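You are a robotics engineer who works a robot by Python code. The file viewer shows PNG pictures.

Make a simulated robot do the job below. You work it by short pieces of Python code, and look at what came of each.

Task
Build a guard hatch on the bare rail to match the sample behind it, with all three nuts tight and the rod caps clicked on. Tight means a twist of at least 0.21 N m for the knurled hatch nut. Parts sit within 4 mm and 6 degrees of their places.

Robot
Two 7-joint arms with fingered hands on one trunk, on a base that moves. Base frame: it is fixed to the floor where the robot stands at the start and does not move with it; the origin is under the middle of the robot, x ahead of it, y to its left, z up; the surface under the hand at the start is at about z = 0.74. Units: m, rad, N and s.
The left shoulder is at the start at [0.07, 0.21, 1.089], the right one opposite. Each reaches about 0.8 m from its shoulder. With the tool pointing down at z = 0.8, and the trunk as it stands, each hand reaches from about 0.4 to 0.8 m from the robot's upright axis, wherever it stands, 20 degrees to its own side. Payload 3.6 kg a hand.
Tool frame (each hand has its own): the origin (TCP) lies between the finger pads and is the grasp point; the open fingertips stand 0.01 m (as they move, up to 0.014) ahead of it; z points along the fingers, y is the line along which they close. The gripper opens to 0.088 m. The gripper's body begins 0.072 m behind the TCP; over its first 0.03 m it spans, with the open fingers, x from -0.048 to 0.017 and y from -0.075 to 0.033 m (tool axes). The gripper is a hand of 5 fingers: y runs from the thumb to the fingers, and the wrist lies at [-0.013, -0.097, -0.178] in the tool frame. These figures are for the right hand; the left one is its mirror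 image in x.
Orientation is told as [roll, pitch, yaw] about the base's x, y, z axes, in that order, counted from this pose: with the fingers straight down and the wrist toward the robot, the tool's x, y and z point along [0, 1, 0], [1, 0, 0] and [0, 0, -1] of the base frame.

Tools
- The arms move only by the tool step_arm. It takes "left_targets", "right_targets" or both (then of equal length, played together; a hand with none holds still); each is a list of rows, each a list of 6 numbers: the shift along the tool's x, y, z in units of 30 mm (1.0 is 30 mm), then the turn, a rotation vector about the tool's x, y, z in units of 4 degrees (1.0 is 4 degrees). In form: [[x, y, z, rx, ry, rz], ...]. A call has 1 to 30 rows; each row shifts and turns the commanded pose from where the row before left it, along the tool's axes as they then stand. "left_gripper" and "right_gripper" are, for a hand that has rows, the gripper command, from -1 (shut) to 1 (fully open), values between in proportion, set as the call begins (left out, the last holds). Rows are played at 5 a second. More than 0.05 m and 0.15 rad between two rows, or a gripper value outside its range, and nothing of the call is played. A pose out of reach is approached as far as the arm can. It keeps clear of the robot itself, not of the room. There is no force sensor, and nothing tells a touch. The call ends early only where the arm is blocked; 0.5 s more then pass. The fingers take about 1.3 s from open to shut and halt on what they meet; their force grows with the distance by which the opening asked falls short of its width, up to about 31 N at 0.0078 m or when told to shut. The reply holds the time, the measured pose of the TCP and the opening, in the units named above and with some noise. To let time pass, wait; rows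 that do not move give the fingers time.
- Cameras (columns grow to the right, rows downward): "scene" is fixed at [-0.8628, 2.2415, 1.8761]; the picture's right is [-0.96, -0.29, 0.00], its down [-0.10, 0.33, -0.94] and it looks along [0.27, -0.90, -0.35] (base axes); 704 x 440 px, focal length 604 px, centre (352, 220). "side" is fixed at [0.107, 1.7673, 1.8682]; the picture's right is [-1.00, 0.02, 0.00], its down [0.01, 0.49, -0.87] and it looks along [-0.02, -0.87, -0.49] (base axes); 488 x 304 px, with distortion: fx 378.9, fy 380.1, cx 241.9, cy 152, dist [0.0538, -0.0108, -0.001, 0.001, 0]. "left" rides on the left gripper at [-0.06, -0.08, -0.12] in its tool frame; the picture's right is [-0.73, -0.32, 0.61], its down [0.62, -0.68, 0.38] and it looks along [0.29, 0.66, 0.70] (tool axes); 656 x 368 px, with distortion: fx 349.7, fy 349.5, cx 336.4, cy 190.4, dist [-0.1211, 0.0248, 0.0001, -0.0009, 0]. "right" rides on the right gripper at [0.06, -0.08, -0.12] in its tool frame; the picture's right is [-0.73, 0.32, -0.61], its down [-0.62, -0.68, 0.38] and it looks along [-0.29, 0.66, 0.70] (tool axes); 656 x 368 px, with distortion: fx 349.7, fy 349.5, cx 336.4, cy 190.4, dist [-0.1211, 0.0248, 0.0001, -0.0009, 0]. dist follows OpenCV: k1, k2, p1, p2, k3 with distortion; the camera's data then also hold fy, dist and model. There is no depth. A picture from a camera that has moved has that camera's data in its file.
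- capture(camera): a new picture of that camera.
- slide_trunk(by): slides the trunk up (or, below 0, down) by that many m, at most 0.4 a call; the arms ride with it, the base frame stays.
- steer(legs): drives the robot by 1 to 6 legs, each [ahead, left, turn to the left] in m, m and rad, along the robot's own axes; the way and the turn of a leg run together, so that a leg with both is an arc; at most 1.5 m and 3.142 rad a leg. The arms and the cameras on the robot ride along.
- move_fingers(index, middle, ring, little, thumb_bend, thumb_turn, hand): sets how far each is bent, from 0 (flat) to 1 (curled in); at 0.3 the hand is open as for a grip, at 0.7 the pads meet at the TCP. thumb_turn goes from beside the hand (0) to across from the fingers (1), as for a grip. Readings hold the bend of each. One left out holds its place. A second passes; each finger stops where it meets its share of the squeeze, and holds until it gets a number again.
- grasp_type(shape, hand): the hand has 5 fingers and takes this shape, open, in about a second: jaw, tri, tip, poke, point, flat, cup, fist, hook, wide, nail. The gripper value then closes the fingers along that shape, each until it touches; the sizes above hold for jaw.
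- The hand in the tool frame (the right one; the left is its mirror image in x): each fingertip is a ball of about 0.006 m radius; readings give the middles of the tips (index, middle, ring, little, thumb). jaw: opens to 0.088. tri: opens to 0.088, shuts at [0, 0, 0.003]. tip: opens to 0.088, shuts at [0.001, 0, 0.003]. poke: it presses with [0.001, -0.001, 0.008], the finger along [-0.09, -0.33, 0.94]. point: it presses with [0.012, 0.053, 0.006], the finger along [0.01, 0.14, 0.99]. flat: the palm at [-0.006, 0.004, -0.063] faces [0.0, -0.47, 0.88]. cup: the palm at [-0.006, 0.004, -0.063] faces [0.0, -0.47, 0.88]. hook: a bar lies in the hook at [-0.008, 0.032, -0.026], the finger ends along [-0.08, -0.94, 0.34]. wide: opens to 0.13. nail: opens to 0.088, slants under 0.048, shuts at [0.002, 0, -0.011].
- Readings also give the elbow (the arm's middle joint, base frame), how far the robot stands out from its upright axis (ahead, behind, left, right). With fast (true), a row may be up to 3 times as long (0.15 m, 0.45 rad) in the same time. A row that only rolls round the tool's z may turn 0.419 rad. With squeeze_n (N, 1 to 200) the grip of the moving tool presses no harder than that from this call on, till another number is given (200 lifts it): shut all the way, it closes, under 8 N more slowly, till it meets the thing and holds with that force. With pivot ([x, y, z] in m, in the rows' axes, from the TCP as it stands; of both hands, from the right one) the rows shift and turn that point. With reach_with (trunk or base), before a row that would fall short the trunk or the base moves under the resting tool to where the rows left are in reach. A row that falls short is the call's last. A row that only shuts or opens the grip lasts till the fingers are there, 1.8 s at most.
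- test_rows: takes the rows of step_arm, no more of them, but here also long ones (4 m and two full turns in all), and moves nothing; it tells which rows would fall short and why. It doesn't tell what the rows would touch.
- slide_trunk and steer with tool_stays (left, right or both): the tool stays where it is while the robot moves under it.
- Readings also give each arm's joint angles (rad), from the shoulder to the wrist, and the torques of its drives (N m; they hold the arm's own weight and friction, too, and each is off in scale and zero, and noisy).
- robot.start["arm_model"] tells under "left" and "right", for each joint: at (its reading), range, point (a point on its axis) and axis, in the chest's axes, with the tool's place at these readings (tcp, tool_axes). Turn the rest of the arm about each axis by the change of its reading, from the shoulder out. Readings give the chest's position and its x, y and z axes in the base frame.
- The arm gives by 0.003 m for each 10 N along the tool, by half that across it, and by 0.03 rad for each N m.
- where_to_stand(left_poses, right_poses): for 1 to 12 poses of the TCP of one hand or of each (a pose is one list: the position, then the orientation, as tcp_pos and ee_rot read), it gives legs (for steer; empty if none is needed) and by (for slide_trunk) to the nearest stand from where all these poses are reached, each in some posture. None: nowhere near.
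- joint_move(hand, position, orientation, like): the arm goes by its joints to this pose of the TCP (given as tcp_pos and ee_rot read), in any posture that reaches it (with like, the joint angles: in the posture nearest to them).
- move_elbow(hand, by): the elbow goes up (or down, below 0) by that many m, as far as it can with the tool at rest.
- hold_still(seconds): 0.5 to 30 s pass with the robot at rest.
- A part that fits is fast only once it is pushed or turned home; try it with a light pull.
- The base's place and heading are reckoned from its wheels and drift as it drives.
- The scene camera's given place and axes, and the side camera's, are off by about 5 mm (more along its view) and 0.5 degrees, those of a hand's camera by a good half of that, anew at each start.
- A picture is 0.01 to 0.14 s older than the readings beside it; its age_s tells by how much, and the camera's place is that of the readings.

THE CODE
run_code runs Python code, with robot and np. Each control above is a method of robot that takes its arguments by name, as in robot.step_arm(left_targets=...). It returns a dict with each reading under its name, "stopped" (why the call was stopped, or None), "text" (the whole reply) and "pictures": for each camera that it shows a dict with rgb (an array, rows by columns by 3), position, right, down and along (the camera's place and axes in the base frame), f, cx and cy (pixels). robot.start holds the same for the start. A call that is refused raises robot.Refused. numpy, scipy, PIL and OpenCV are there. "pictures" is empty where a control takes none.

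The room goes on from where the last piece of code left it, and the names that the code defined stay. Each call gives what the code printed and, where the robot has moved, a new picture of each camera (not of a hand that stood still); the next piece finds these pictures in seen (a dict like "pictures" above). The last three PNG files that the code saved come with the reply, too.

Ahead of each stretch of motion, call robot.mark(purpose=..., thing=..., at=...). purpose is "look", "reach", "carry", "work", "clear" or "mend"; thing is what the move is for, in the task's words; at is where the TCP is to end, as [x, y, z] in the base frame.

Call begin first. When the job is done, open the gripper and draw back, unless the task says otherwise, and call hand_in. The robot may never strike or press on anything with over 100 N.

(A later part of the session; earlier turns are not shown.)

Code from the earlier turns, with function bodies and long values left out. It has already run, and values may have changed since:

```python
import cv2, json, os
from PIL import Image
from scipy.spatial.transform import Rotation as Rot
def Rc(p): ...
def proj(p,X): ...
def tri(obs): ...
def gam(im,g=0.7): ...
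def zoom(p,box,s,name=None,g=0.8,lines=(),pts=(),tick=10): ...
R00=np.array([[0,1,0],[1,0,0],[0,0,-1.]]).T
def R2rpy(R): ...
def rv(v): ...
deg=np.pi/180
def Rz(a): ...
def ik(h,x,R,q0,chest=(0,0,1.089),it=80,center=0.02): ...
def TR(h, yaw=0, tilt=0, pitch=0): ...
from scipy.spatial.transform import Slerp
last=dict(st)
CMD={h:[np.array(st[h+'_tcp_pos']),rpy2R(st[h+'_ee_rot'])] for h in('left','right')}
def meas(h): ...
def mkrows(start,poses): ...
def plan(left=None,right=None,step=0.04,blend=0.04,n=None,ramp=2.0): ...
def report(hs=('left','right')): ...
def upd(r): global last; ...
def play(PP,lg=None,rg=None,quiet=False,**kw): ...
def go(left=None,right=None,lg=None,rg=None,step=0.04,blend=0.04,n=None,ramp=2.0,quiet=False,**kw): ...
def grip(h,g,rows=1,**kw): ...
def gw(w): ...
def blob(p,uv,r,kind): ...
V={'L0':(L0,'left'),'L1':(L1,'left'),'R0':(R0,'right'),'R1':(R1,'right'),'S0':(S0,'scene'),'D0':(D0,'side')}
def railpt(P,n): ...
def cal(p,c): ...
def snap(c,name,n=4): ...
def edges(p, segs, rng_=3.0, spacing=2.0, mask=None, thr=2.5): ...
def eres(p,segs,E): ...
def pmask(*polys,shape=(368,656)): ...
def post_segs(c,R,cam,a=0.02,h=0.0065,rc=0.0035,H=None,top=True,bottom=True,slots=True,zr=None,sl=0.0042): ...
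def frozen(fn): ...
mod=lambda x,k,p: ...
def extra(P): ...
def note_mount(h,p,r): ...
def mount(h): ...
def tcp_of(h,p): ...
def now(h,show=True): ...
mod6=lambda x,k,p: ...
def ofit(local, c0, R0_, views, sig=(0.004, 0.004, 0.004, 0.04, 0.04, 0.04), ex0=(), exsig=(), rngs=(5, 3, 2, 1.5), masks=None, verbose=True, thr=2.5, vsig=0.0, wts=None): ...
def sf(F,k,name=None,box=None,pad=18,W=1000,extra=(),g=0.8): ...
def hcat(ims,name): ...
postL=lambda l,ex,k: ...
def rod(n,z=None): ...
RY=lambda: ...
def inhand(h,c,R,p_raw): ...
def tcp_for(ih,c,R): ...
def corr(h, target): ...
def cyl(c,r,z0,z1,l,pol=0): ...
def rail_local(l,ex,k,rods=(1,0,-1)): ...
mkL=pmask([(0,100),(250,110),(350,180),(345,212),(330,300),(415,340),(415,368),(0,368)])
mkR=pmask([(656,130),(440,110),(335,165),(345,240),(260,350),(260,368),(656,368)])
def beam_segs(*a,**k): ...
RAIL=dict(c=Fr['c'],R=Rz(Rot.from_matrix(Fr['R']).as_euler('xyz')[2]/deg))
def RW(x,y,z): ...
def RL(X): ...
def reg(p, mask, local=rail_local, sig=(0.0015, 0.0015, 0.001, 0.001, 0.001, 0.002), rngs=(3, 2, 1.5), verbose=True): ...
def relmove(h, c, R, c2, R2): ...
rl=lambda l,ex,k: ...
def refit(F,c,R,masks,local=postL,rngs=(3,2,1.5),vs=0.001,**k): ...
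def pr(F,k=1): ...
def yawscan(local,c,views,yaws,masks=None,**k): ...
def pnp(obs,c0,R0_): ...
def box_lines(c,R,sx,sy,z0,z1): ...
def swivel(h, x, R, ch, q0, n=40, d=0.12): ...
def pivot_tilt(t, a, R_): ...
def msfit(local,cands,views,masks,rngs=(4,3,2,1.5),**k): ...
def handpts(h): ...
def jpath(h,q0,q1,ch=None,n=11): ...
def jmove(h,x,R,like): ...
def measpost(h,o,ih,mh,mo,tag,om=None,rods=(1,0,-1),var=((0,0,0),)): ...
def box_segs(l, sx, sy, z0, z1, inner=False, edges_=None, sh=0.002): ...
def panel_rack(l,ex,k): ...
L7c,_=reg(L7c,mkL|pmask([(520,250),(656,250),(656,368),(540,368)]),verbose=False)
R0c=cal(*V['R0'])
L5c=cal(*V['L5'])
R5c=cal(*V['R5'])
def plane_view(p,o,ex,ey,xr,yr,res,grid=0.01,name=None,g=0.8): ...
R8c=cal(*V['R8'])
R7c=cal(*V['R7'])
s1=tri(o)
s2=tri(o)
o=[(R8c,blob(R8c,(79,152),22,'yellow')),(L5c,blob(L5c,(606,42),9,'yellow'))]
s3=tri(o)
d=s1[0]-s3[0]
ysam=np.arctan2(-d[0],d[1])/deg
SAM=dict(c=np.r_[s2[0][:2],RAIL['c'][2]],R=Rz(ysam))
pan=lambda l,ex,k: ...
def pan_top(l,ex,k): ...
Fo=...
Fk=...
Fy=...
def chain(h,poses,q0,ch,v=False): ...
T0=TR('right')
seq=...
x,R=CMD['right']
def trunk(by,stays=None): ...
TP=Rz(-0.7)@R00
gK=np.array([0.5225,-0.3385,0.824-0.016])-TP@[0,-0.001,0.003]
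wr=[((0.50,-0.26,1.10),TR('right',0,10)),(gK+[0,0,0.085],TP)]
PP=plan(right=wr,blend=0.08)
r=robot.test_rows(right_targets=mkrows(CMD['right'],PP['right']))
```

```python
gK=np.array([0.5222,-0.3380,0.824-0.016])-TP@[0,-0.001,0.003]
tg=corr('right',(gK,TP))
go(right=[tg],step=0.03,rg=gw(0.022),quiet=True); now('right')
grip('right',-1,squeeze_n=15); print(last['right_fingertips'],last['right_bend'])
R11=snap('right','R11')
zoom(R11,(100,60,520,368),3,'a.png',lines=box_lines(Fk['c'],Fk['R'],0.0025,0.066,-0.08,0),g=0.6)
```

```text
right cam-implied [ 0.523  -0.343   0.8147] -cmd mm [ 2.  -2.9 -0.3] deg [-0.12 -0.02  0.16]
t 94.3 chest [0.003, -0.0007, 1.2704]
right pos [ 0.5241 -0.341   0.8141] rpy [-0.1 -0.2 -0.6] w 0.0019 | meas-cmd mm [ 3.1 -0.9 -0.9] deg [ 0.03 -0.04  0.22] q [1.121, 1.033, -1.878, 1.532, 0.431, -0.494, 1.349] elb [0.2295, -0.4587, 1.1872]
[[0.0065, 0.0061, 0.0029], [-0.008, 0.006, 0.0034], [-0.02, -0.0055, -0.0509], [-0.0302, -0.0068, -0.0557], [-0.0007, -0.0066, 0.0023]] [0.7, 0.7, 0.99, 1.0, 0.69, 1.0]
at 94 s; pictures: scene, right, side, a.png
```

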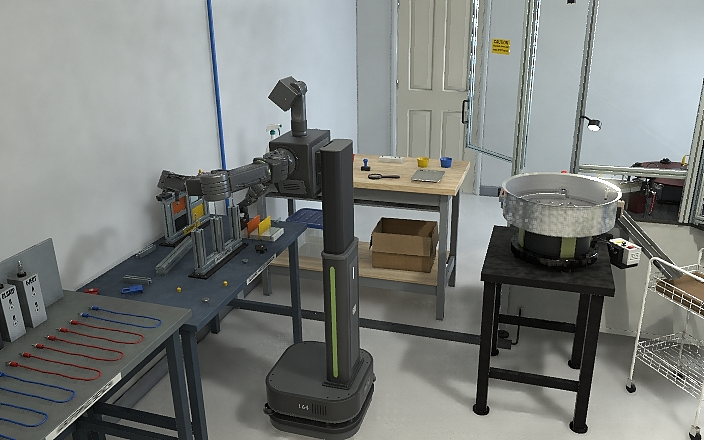

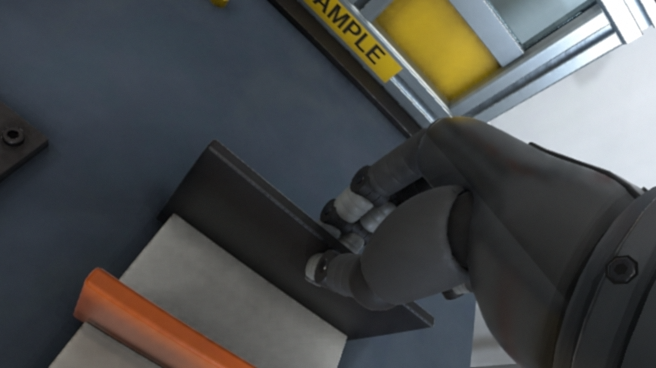

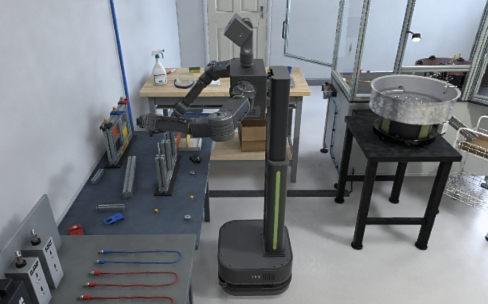

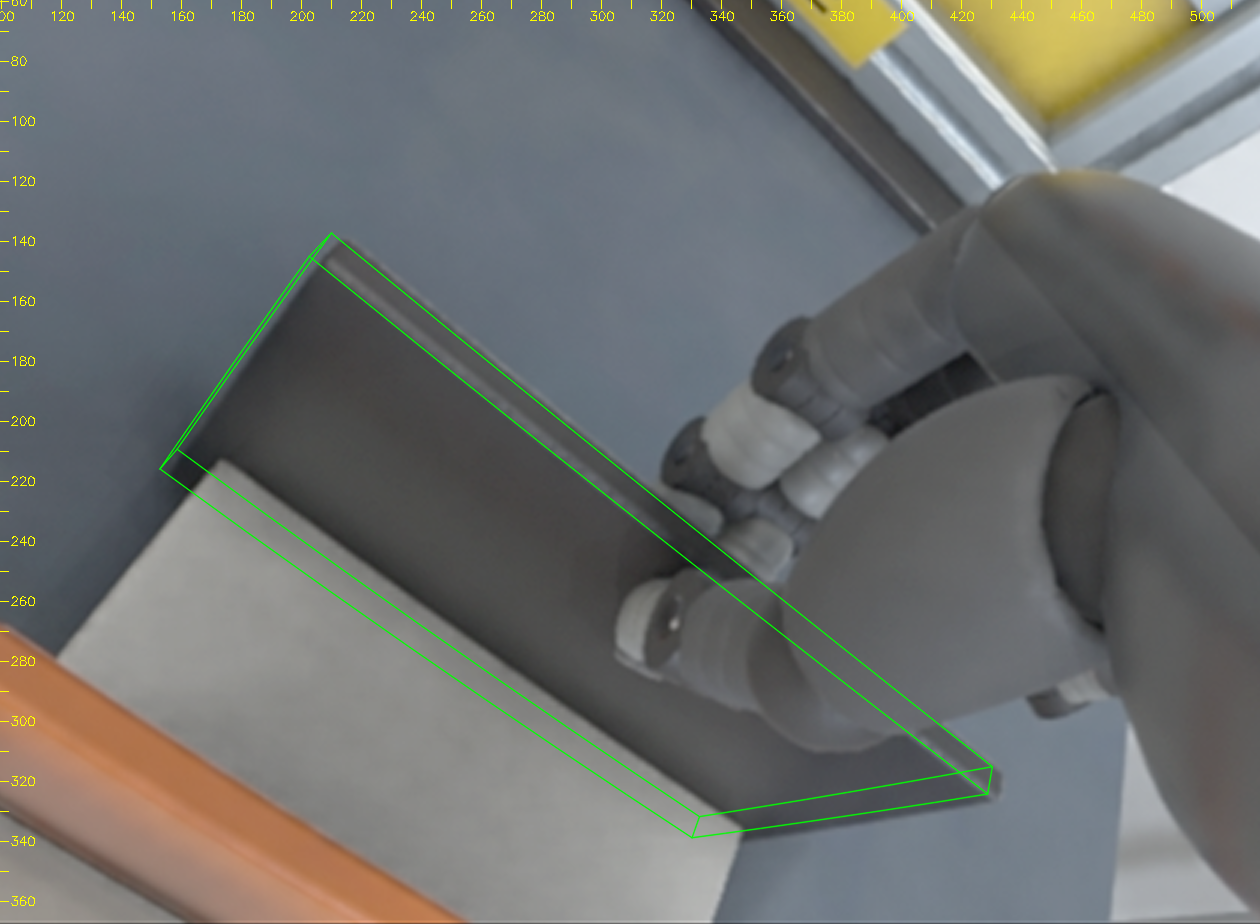

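```python
PW,PT,PHH=0.066,0.0025,0.080
def panL(l,ex,k):
    h=ex[0] if len(ex) else PHH
    return box_segs(l,PT,PW,-h,0,sh=0.004)
mkRp=pmask([(656,100),(430,105),(345,165),(315,205),(318,225),(345,240),(350,250),(302,250),(300,290),(350,315),(400,315),(470,305),(480,368),(656,368)])
Fk2=ofit(lambda l,ex,k:pan_top(l,(PT,PW),k),Fk['c'],Fk['R'],[R11],masks=[mkRp],sig=(.003,.003,.001,.005,.02,.02),thr=1.2)
ih=inhand('right',Fk2['c'],Fk2['R'],V['R11'][0]); print(ih[0])
tg=corr('right',tcp_for(ih,RW(0,0.08,0.161+PHH+0.012),RAIL['R'])); print(tg[0],R2rpy(tg[1])/deg)
x0,R0_=CMD['right']
wr=[(x0+[0,0,0.12],R0_),((0.50,-0.25,1.125),R0_),((tg[0][0],tg[0][1],1.125),tg[1]),tg]
PP=plan(right=wr,step=0.04,blend=0.06,ramp=3); r=robot.test_rows(right_targets=mkrows(CMD['right'],PP['right'])); print(len(PP['right']),r['text'][:100])
if r['text'].startswith('every'):
    robot.mark(purpose='carry',thing='black panel',at=(tg[0]+[0,0,-0.18]).tolist())
    play(PP); x,R=now('right'); print(last['right_fingertips'])
    a=snap('right','k1r'); b=snap('left','k1l')
    ex=box_lines(x+R@ih[0],R@ih[1],PT,PW,-PHH,0)
    zoom(a,(60,60,520,368),2.7,'a.png',lines=ex); zoom(b,(380,60,656,368),3,'b.png',lines=ex)
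```

```text
c [ 0.5223 -0.3403  0.8245] rot deg [ 0.02  0.91 -0.92] ex [] | sd mm [0.33 0.15 0.52] deg [0.24 0.53 0.27] [] [(92, 0.08)] 
[ 0.0027 -0.0007 -0.0099]
[0.4761 0.072  1.032 ] [-0.1256 -1.107  -0.5736]
22 every row is in reach
right fingertips at the last pose, as now bent (base frame): [[0.484, 0.078, 1
t 99.9 chest [0.0041, 0.0026, 1.2697]
right pos [0.4795 0.0718 1.0309] rpy [-0.3 -1.  -0.6] w 0.0023 | meas-cmd mm [ 3.4 -0.2 -1.1] deg [-0.22  0.08 -0.06] q [1.897, 0.028, -2.082, 1.826, 1.08, -1.199, 1.99] elb [0.3668, -0.1959, 1.352]
right cam-implied [0.4791 0.072  1.0306] -cmd mm [ 3.  -0.  -1.4] deg [-0.15  0.14 -0.12]
[[0.0057, 0.0058, 0.0028], [-0.008, 0.006, 0.0034], [-0.0207, -0.0044, -0.0548], [-0.0317, -0.0051, -0.0588], [-0.0007, -0.0066, 0.0023]]
at 100 s; pictures: scene, right, side, a.png, b.png
```

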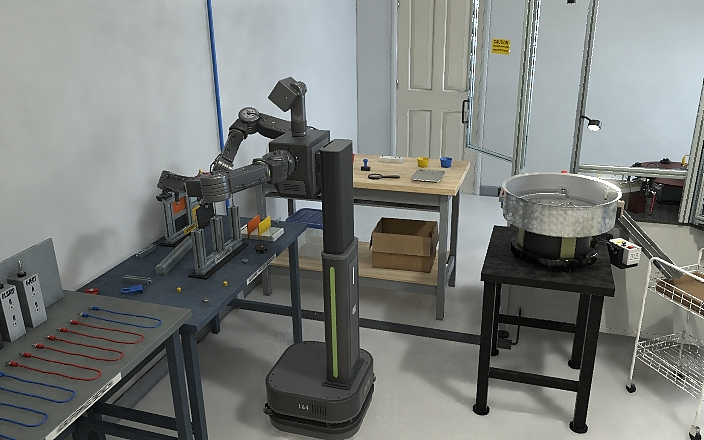

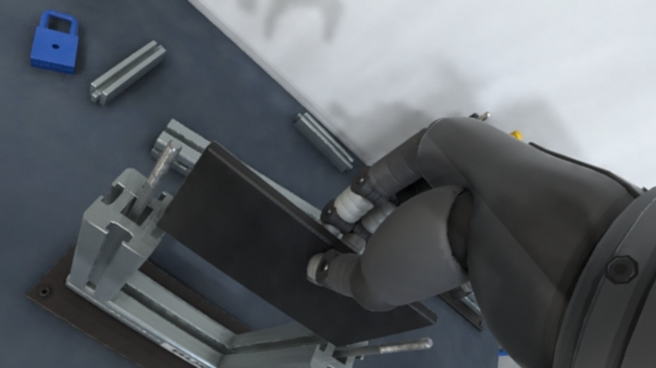

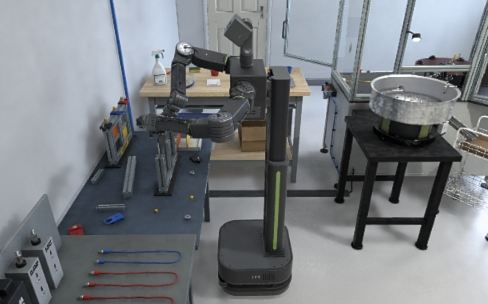

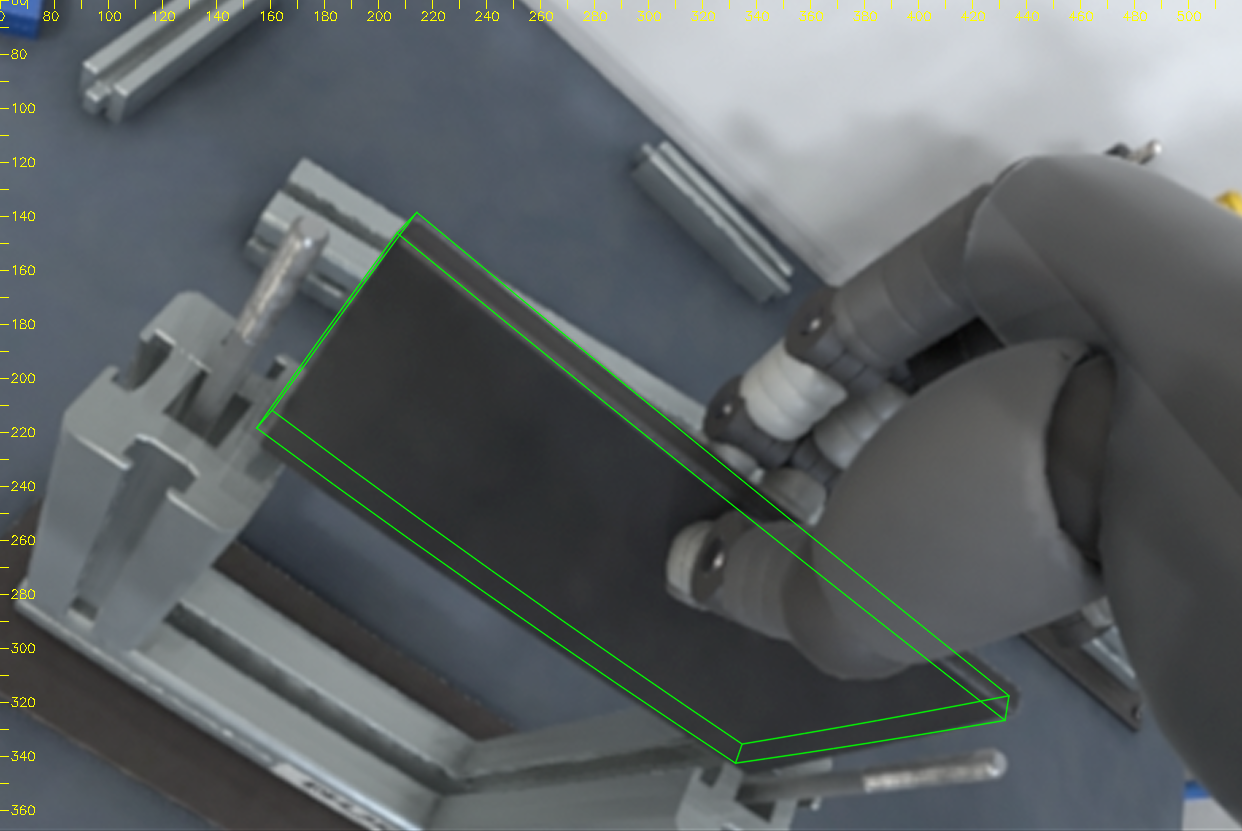

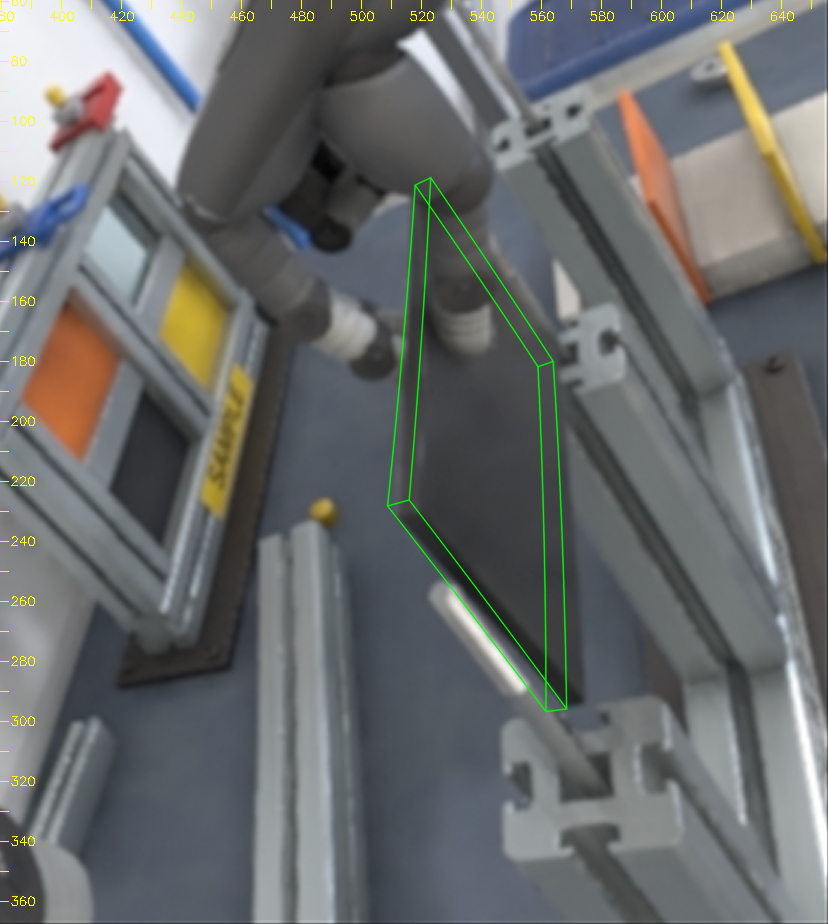

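```python
OCC=[]
def hidden(cam,X,boxes):
    hid=np.zeros(len(X),bool)
    for c,R,hf in boxes:
        o=R.T@(cam-c); d=(X-cam)@R; d=np.where(abs(d)<1e-9,1e-9,d)
        t1=(-np.array(hf)-o)/d; t2=(np.array(hf)-o)/d; tn=np.minimum(t1,t2).max(1); tf=np.maximum(t1,t2).min(1)
        hid|=(tn<tf)&(tf>0)&(tn<1-0.006/np.linalg.norm(X-cam,axis=1))
    return hid
_edges=edges
def edges(p,segs,rng_=3.0,spacing=2.0,mask=None,thr=2.5):
    E=_edges(p,segs,rng_,spacing,mask,thr)
    if len(E) and OCC:
        A=np.array([s[0] for s in segs],float);B=np.array([s[1] for s in segs],float); i=E[:,0].astype(int)
        E=E[~hidden(np.array(p['position']),A[i]+(B[i]-A[i])*E[:,1:2],OCC)]
    return E
POST={1:(0,0,0.1),0:(0,0,-0.5),-1:(0,0,2.0)}
ZP=0.1608
def postboxes(): return [(RW(0,0.16*i,ZP/2),RAIL['R'],(0.0185,0.0185,ZP/2-0.001)) for i in(1,0,-1)]+[(RW(0,0,-0.02),RAIL['R'],(0.0185,0.179,0.0185))]
def frame_local(l,ex,k,tops=True):
    sg=[]
    for i in(1,0,-1):
        sg+=cyl([0,0.16*i],0.003,0.168,0.228,l)
        sg+=post_segs(np.array([POST[i][0],0.16*i+POST[i][1],ZP]),Rz(POST[i][2]),l,top=tops,bottom=False)
    sg+=beam_segs(l,-0.175,0.175,-0.02,skip=(-0.16,0,0.16),low=False)
    px,py,pz=0.044,0.2008,-0.04
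    sg+=[([px,-py+.005,pz],[px,py-.005,pz],0)]
    for s in(1,-1):
        if py-0.15<l[1]*s<py+0.05: sg+=[([-px+.004,s*py,pz],[px-.004,s*py,pz],0)]
    return sg
def boxof(c,R,sx,sy,z0,z1,m=0.001): return (c+R@[0,0,(z0+z1)/2],R,(sx+m,sy+m,(z1-z0)/2+m))
def regf(p,mask,occ=(),local=frame_local,**k):
    OCC[:]=postboxes()+list(occ); k.setdefault('sig',(.002,.002,.002,.001,.001,.002)); k.setdefault('rngs',(4,3,2,1.5))
    q,F_=reg(p,mask,local=local,**k); OCC[:]=[]; return q,F_
Fp=ofit(panL,x+R@ih[0],R@ih[1],[a,b],masks=[mkRp,mkL],rngs=(7,5,3,2),ex0=(0.08,),exsig=(0.002,),vsig=0.001,thr=1.5)
pb=boxof(Fp['c'],Fp['R'],PT,PW,-PHH,0)
mhandL=pmask([(430,0),(545,0),(548,130),(545,180),(500,190),(430,140)])
ar,Fa=regf(a,mkRp,[pb]); br,Fb=regf(b,mkL|mhandL,[pb])
OCC[:]=postboxes()
Fp=ofit(panL,Fp['c'],Fp['R'],[ar,br],masks=[mkRp,mkL|mhandL],rngs=(4,3,2,1.5),ex0=(0.08,),exsig=(0.002,),vsig=0.0005,thr=1.5); OCC[:]=[]
def prp(F_,w=None,h=None):
    w=w or PW; h=h or PHH
    print('corners mm: BL',np.round(RL(F_['c']+F_['R']@[0,w,-h])*1e3,1),'BR',np.round(RL(F_['c']+F_['R']@[0,-w,-h])*1e3,1),'top',np.round(RL(F_['c'])*1e3,1),'rot',np.round(Rot.from_matrix(RAIL['R'].T@F_['R']).as_euler('xyz')/deg,2))
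prp(Fp,h=Fp['ex'][0])
hcat([sf(Fp,0,W=800),sf(Fp,1,W=600)],'a.png'); hcat([sf(Fa,0,W=800,box=(0,120,450,368)),sf(Fb,0,W=700)],'b.png')
```

```text
c [0.4785 0.0749 1.0403] rot deg [-2.02  2.39 -0.88] ex [0.0793] | sd mm [0.75 0.8  0.84] deg [0.22 0.28 0.14] [0.77] [(174, 0.1), (154, 0.26)] ('voff', array([ 0.6, -0.2,  0.4, -0.6,  0.2, -0.4]))
c [ 0.4768 -0.009   0.7879] rot deg [ 0.01  0.01 -0.74] ex [] | sd mm [0.13 0.13 0.41] deg [0.04 0.04 0.07] [] [(608, 0.41)] 
c [ 0.4758 -0.0074  0.7878] rot deg [-0.01  0.01 -0.63] ex [] | sd mm [0.17 0.56 0.59] deg [0.05 0.04 0.04] [] [(665, 0.3)] 
c [0.4783 0.0755 1.0412] rot deg [-1.93  2.44 -0.75] ex [0.079] | sd mm [0.43 0.45 0.56] deg [0.23 0.29 0.14] [0.78] [(174, 0.11), (110, 0.29)] ('voff', array([ 0.1,  0.2,  0. , -0.1, -0.2,  0. ]))
corners mm: BL [ -2.4 146.8 171.6] BR [ -2.3  14.9 176.1] top [  1.   83.5 252.8] rot [-1.93  2.44 -0.06]
at 100 s; pictures: a.png, b.png
```

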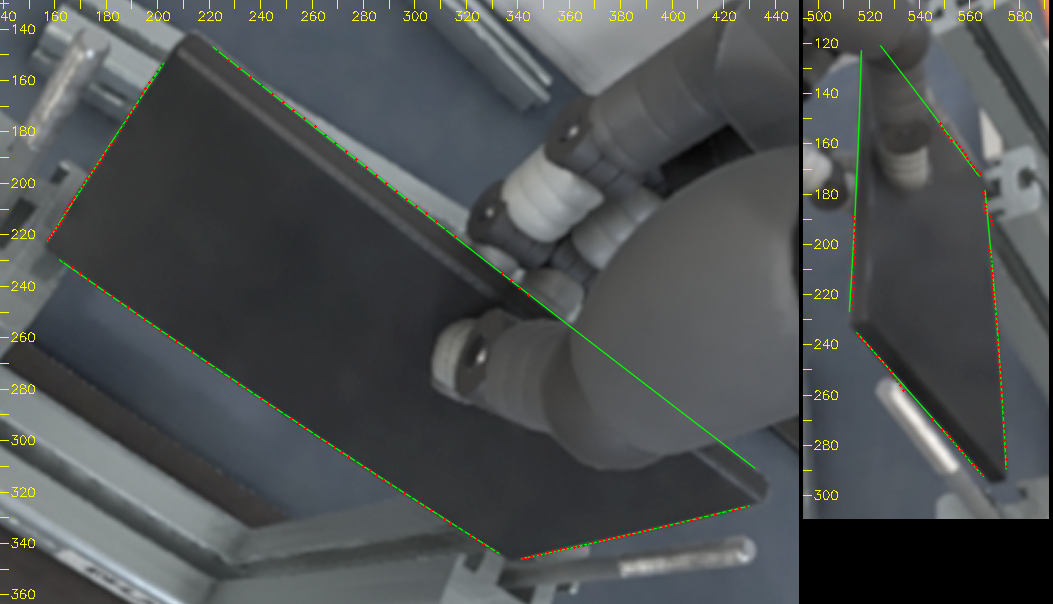

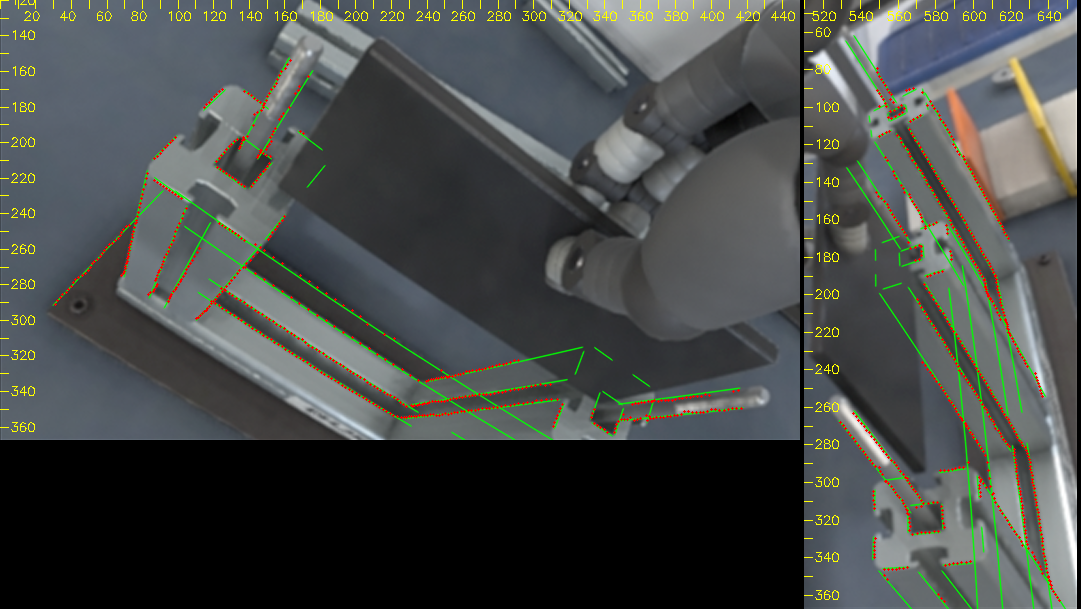

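```python
PHH=0.0795
def handocc(h):
    x,R=meas(h); s=1 if h=='right' else -1
    bx=[((-0.005,-0.022,-0.022),(0.013,0.018,0.03)),((-0.008,-0.04,-0.08),(0.028,0.034,0.035)),((-0.012,0.024,-0.035),(0.03,0.018,0.04)),((-0.013,-0.08,-0.15),(0.04,0.05,0.05)),((0.06,-0.085,-0.13),(0.025,0.025,0.025))]
    return [(x+R@(np.array(c)*[s,1,1]),R,hf) for c,hf in bx]
STATIC=[]
def measobj(h,o,ih,local,mh,tag,boxfn,thr=1.5,first=(7,5,3,2),var=((0,0,0),),show=True,W=(800,600),ex0=(),exsig=(),flocal=None):
    x,R=now(h); ps=[snap(h,tag+h[0])]; ms=[mh]; flocal=flocal or frame_local
    if o: ps.append(snap(o,tag+o[0])); ms.append(mkL if o=='left' else mkR)
    pv=np.array([0,0,0.003]); cands=[]
    for v in var:
        Q=rv(np.array(v)*deg); cands.append((x+R@(pv+Q@(ih[0]-pv)),R@Q@ih[1]))
    OCC[:]=postboxes()+STATIC
    F0=msfit(local,cands,ps[:1],ms[:1],rngs=first,thr=thr); bx=boxfn(F0['c'],F0['R'])
    rs=[]; Fs=[]
    for k,p in enumerate(ps):
        q,F_=regf(p,ms[k],[bx]+STATIC+(handocc(h) if k else []),local=flocal); rs.append(q); Fs.append(F_)
    dR=Rc(rs[0]).T@Rc(ps[0]); c0=rs[0]['position']+dR@(F0['c']-ps[0]['position'])
    OCC[:]=postboxes()+STATIC
    if o:
        ho=handocc(h); m2=ms[1].copy()
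        for c_,R_,hf in ho:
            uv=proj(rs[1],[c_+R_@(np.array(hf)*[i,j,k]) for i in(1,-1) for j in(1,-1) for k in(1,-1)])
            if (uv>-5000).all(): cv2.fillConvexPoly(m2,cv2.convexHull(uv.astype(np.int32)),1)
        ms[1]=m2
    F=ofit(local,c0,dR@F0['R'],rs,masks=ms,rngs=(4,3,2,1.5),vsig=0.0005,thr=thr,ex0=ex0,exsig=exsig); OCC[:]=[]
    # in-hand pose, from the raw camera
    craw=ps[0]['position']+dR.T@(F['c']+F['voff'][0]-rs[0]['position'])
    ih2=inhand(h,craw,dR.T@F['R'],V[tag+h[0]][0]); print('in hand change',np.round((ih2[0]-ih[0])*1000,1),np.round(Rot.from_matrix(ih2[1]@ih[1].T).as_rotvec()/deg,1))
    F['reg']=Fs
    if show: hcat([sf(F,k,W=W[k],pad=30) for k in range(len(ps))],'a.png')
    return F,ih2
panbox=lambda c,R:boxof(c,R,PT,PW,-PHH,0)
ih=inhand('right',Fp['c'],Fp['R'],V['k1r'][0])
t1=relmove('right',Fp['c'],Fp['R'],RW(0,0.08,ZP+PHH+0.004),RAIL['R'])
go(right=[t1],n=3)
Fp,ih=measobj('right','left',ih,panL,mkRp,'k2',panbox); prp(Fp)
```

```text
t 101.0 chest [0.0042, 0.0025, 1.2697]
right pos [0.4781 0.0692 1.023 ] rpy [ 1.7 -3.6 -0.6] w 0.0011 | meas-cmd mm [ 2.7  0.3 -0.3] deg [-0.13 -0.05 -0.  ] q [1.881, 0.044, -2.105, 1.871, 0.981, -1.201, 2.075] elb [0.3682, -0.2008, 1.3477]
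right cam-implied [0.479 0.069 1.024] -cmd mm [3.6 0.2 0.7] deg [-0.14 -0.08 -0.  ]
scores [171]
c [ 0.4777 -0.0081  0.7888] rot deg [ 0.  -0.1 -0.8] ex [] | sd mm [0.14 0.13 0.32] deg [0.04 0.04 0.07] [] [(606, 0.43)] 
c [ 0.4759 -0.0076  0.787 ] rot deg [-0.    0.01 -0.65] ex [] | sd mm [0.2  0.66 0.88] deg [0.05 0.05 0.05] [] [(550, 0.3)] 
c [0.477  0.0711 1.0338] rot deg [-0.1  -1.2   0.42] ex [] | sd mm [0.41 0.46 0.53] deg [0.2  0.12 0.15] [] [(176, 0.12), (96, 0.16)] ('voff', array([ 0. ,  0.1, -0. , -0. , -0.1,  0. ]))
in hand change [-1.1  0.3  0.6] [-1.  -0.  -0.9]
corners mm: BL [  0.1 145.  165.8] BR [  2.7  13.  166. ] top [ -0.3  79.1 245.3] rot [-0.1  -1.2   1.12]
at 101 s; pictures: scene, right, side, a.png
```

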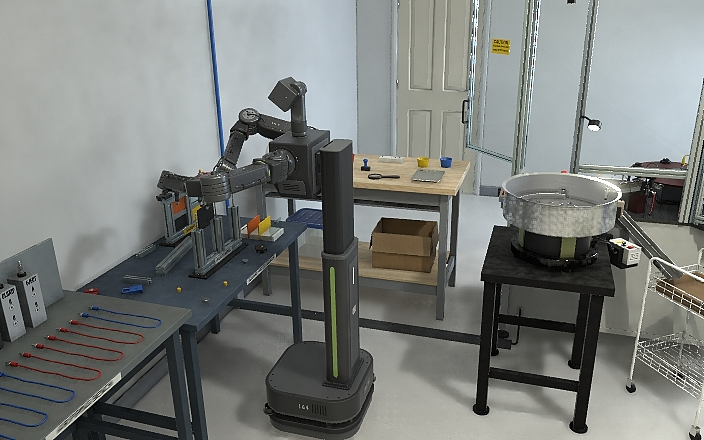

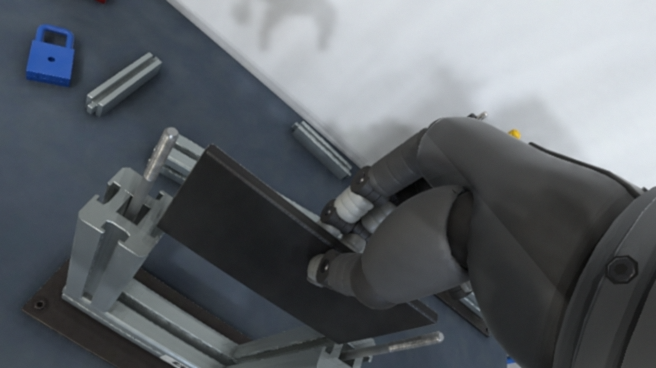

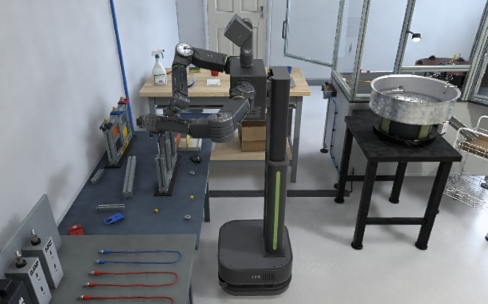

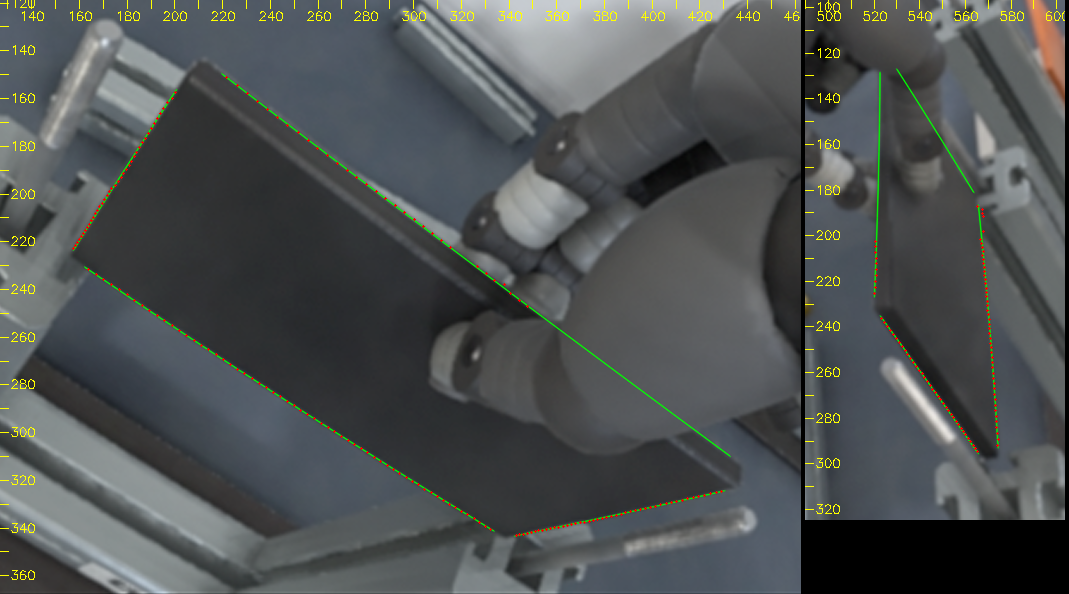

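```python
t1=relmove('right',Fp['c'],Fp['R'],RW(0,0.08,ZP+PHH+0.002),RAIL['R'])
play({'right':[t1,t1]+[(t1[0]+[0,0,-d],t1[1]) for d in(0.003,0.008,0.014)]})
Fp,ih=measobj('right','left',ih,panL,mkRp,'k3',panbox); prp(Fp)
```

```text
t 102.6 chest [0.0041, 0.0025, 1.2697]
right pos [0.4775 0.0693 1.0067] rpy [ 1.7 -2.5 -1.7] w 0.0011 | meas-cmd mm [ 2.1 -0.5  0.4] deg [-0.21 -0.1   0.08] q [1.838, 0.033, -2.119, 1.84, 0.97, -1.197, 2.084] elb [0.3725, -0.196, 1.3354]
right cam-implied [0.4794 0.0694 1.0065] -cmd mm [ 3.9 -0.4  0.2] deg [-0.12  0.01  0.19]
scores [164]
c [ 0.4773 -0.0081  0.7884] rot deg [ 0.03  0.   -0.75] ex [] | sd mm [0.13 0.12 0.28] deg [0.04 0.03 0.07] [] [(676, 0.43)] 
c [ 0.4759 -0.0077  0.787 ] rot deg [-0.    0.01 -0.65] ex [] | sd mm [0.24 0.74 1.12] deg [0.05 0.05 0.06] [] [(487, 0.33)] 
c [0.478  0.0722 1.0159] rot deg [-0.04 -0.06 -0.68] ex [] | sd mm [0.43 0.47 0.56] deg [0.26 0.13 0.17] [] [(168, 0.12), (88, 0.33)] ('voff', array([-0.1, -0.5,  0.4,  0.1,  0.5, -0.4]))
in hand change [0.1 0.3 0.5] [-0.  -0.   0.1]
corners mm: BL [  0.7 146.2 147.9] BR [  0.8  14.2 148. ] top [  0.7  80.3 227.4] rot [-0.04 -0.06  0.01]
at 103 s; pictures: scene, right, side, a.png
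```

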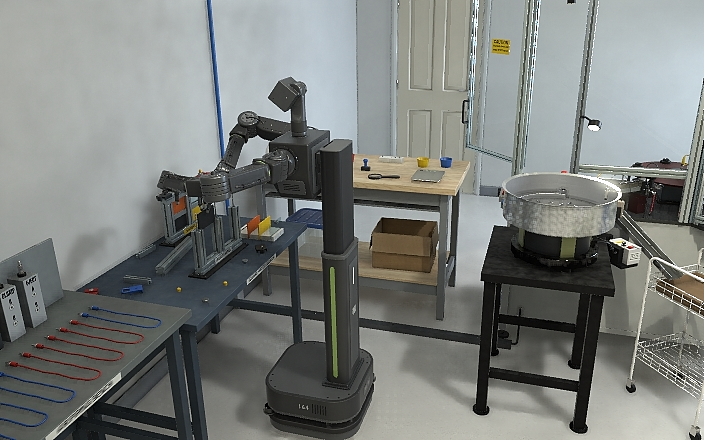

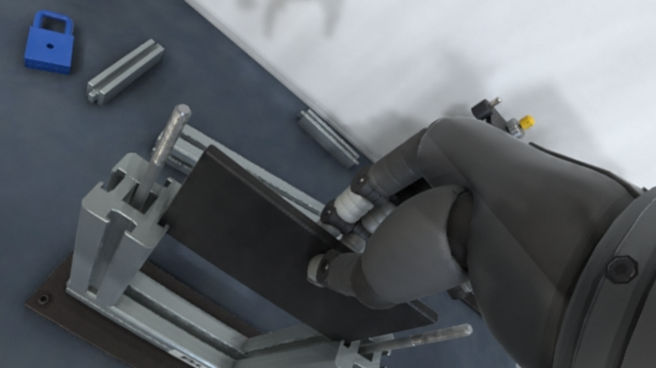

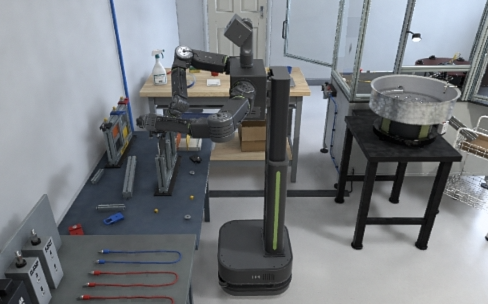

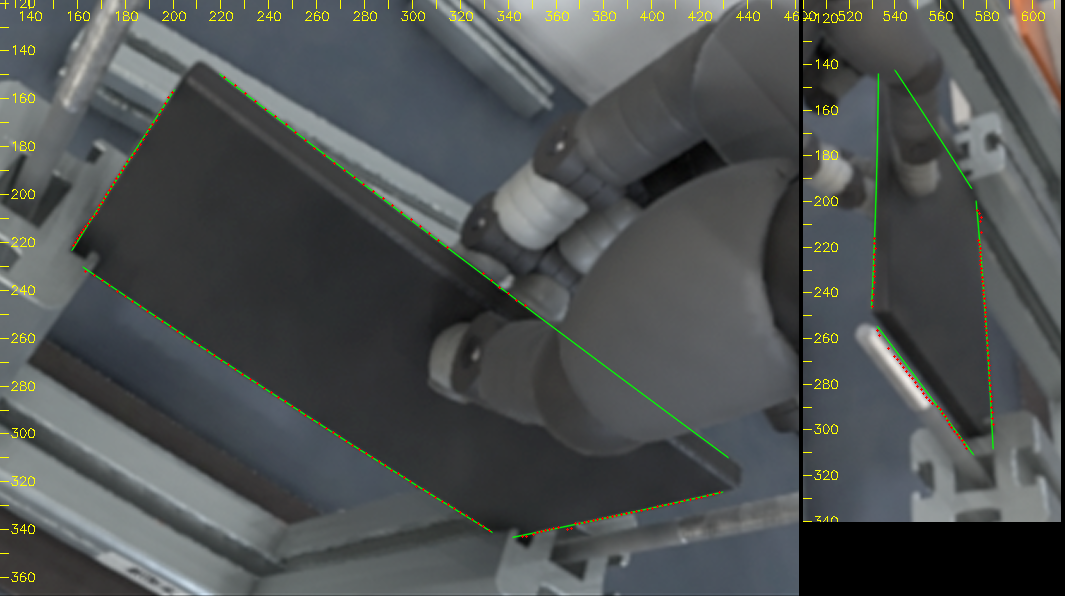

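```python
t2=relmove('right',Fp['c'],Fp['R'],RW(0,0.08,PHH+0.006),RAIL['R'])
PP=plan(right=[t2],step=0.025); PP['right']+=[(t2[0]+[0,0,-d],t2[1]) for d in(0.005,0.01,0.0145)]
r=robot.test_rows(right_targets=mkrows(CMD['right'],PP['right'])); print(r['text'][:60])
if r['text'].startswith('every'):
    play(PP); print(last['right_joint torques'])
    pan_in=lambda l,ex,k:box_segs(l,PT,PW,-PHH,0,sh=0.01,edges_=(1,),inner=True)
    x,R=now('right'); a=snap('right','k4r'); b=snap('left','k4l')
    ar,Fa=regf(a,mkRp,[panbox(x+R@ih[0],R@ih[1])])
    print(RL(x+R@ih[0]-(a['position']-ar['position'])))
    zoom(ar,(0,0,520,368),2.4,'a.png',lines=box_lines(RW(0,0.08,PHH-0.0075),RAIL['R'],PT,PW,-PHH,0),g=0.6)
```

```text
every row is in reach
right fingertips at the last pose, as 
t 105.1 chest [0.0039, 0.0024, 1.27]
right pos [0.4764 0.0695 0.8508] rpy [ 1.7 -2.5 -1.7] w 0.0015 | meas-cmd mm [ 1.6 -0.   0.9] deg [-0.26 -0.16  0.09] q [1.335, 0.028, -2.124, 1.552, 0.56, -1.208, 2.049] elb [0.366, -0.1948, 1.1819]
[7.89, -0.63, 5.47, 0.47, -0.16, -0.17, -0.01]
right cam-implied [0.4768 0.0686 0.8512] -cmd mm [ 2.  -0.9  1.3] deg [-0.3  -0.14  0.11]
c [ 0.4763 -0.0092  0.7873] rot deg [-0.06 -0.01 -0.8 ] ex [] | sd mm [0.18 0.11 0.42] deg [0.05 0.05 0.08] [] [(266, 0.38)] 
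[-0.0011  0.0797  0.0737]
at 105 s; pictures: scene, right, side, a.png
```

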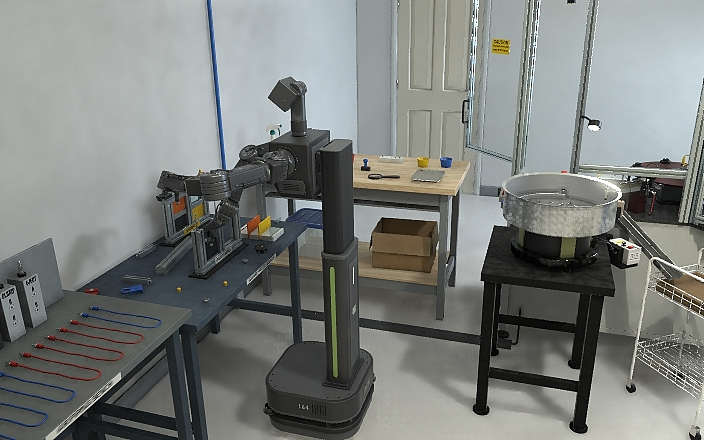

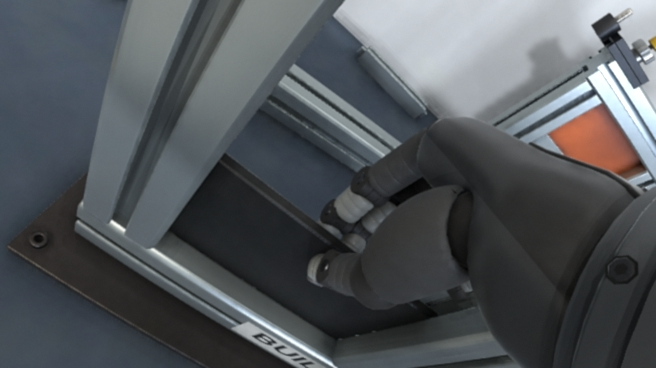

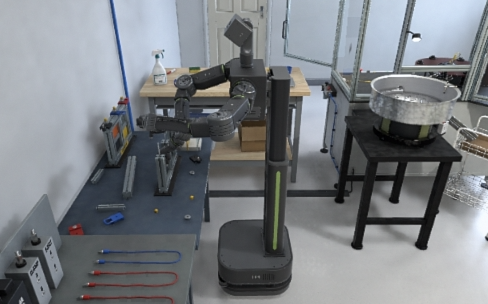

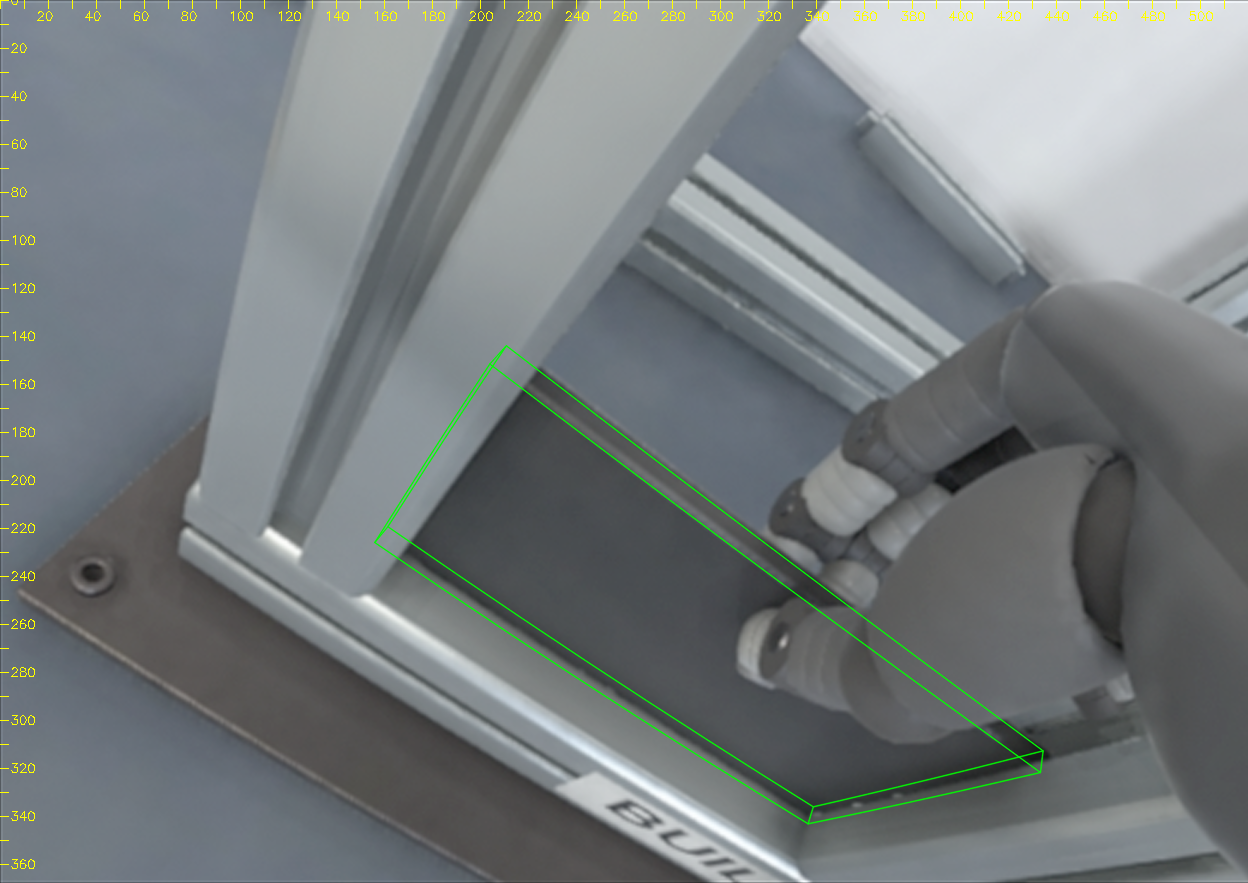

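```python
x,R=CMD['right']
robot.mark(purpose='clear',thing='black panel',at=[float(x[0]),float(x[1]),1.08])
play({'right':[(x,R)]*2},rg=gw(0.026),quiet=True)
gY=np.array([0.4021,-0.3378,0.824-0.016])-TP@[0,-0.001,0.003]
off=np.array([0.002,-0.001,0.0])
wr=[((x[0],x[1],1.09),R),((0.43,-0.22,1.09),TP),(gY-off+[0,0,0.16],TP),(gY-off+[0,0,0.06],TP)]
PP=plan(right=wr,blend=0.05,step=0.045,ramp=3); r=robot.test_rows(right_targets=mkrows(CMD['right'],PP['right'])); print(len(PP['right']),r['text'][:100])
if r['text'].startswith('every'):
    k=next(i for i,p in enumerate(PP['right']) if p[0][2]>1.06)
    robot.mark(purpose='reach',thing='yellow panel',at=gY.tolist())
    play(PP); now('right')
    R12=snap('right','R12'); L9=snap('left','L9')
    zoom(R12,(0,100,450,368),3,'a.png',lines=sum([box_lines(F_['c'],F_['R'],0.0025,0.066,-0.055,0) for F_ in(Fo,Fy)],[]))
    zoom(L9,(520,150,656,368),4,'b.png',lines=box_lines(RW(0,0.08,PHH-0.0075),RAIL['R'],PT,PW,-PHH,0),g=0.6)
```

```text
21 every row is in reach
right fingertips at the last pose, as now bent (base frame): [[0.423, -0.331, 
t 112.4 chest [0.0011, -0.0002, 1.2673]
right pos [ 0.4057 -0.3384  0.8727] rpy [ 0.2  0.1 -0.8] w 0.0258 | meas-cmd mm [ 4.6 -1.6  1.7] deg [ 0.23  0.05 -0.1 ] q [1.395, 1.388, -2.19, 2.096, 0.216, -0.679, 1.518] elb [0.1424, -0.5089, 1.236]
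right cam-implied [ 0.4057 -0.3382  0.8734] -cmd mm [ 4.6 -1.3  2.4] deg [ 0.03  0.02 -0.04]
at 112 s; pictures: scene, right, side, a.png, b.png
```

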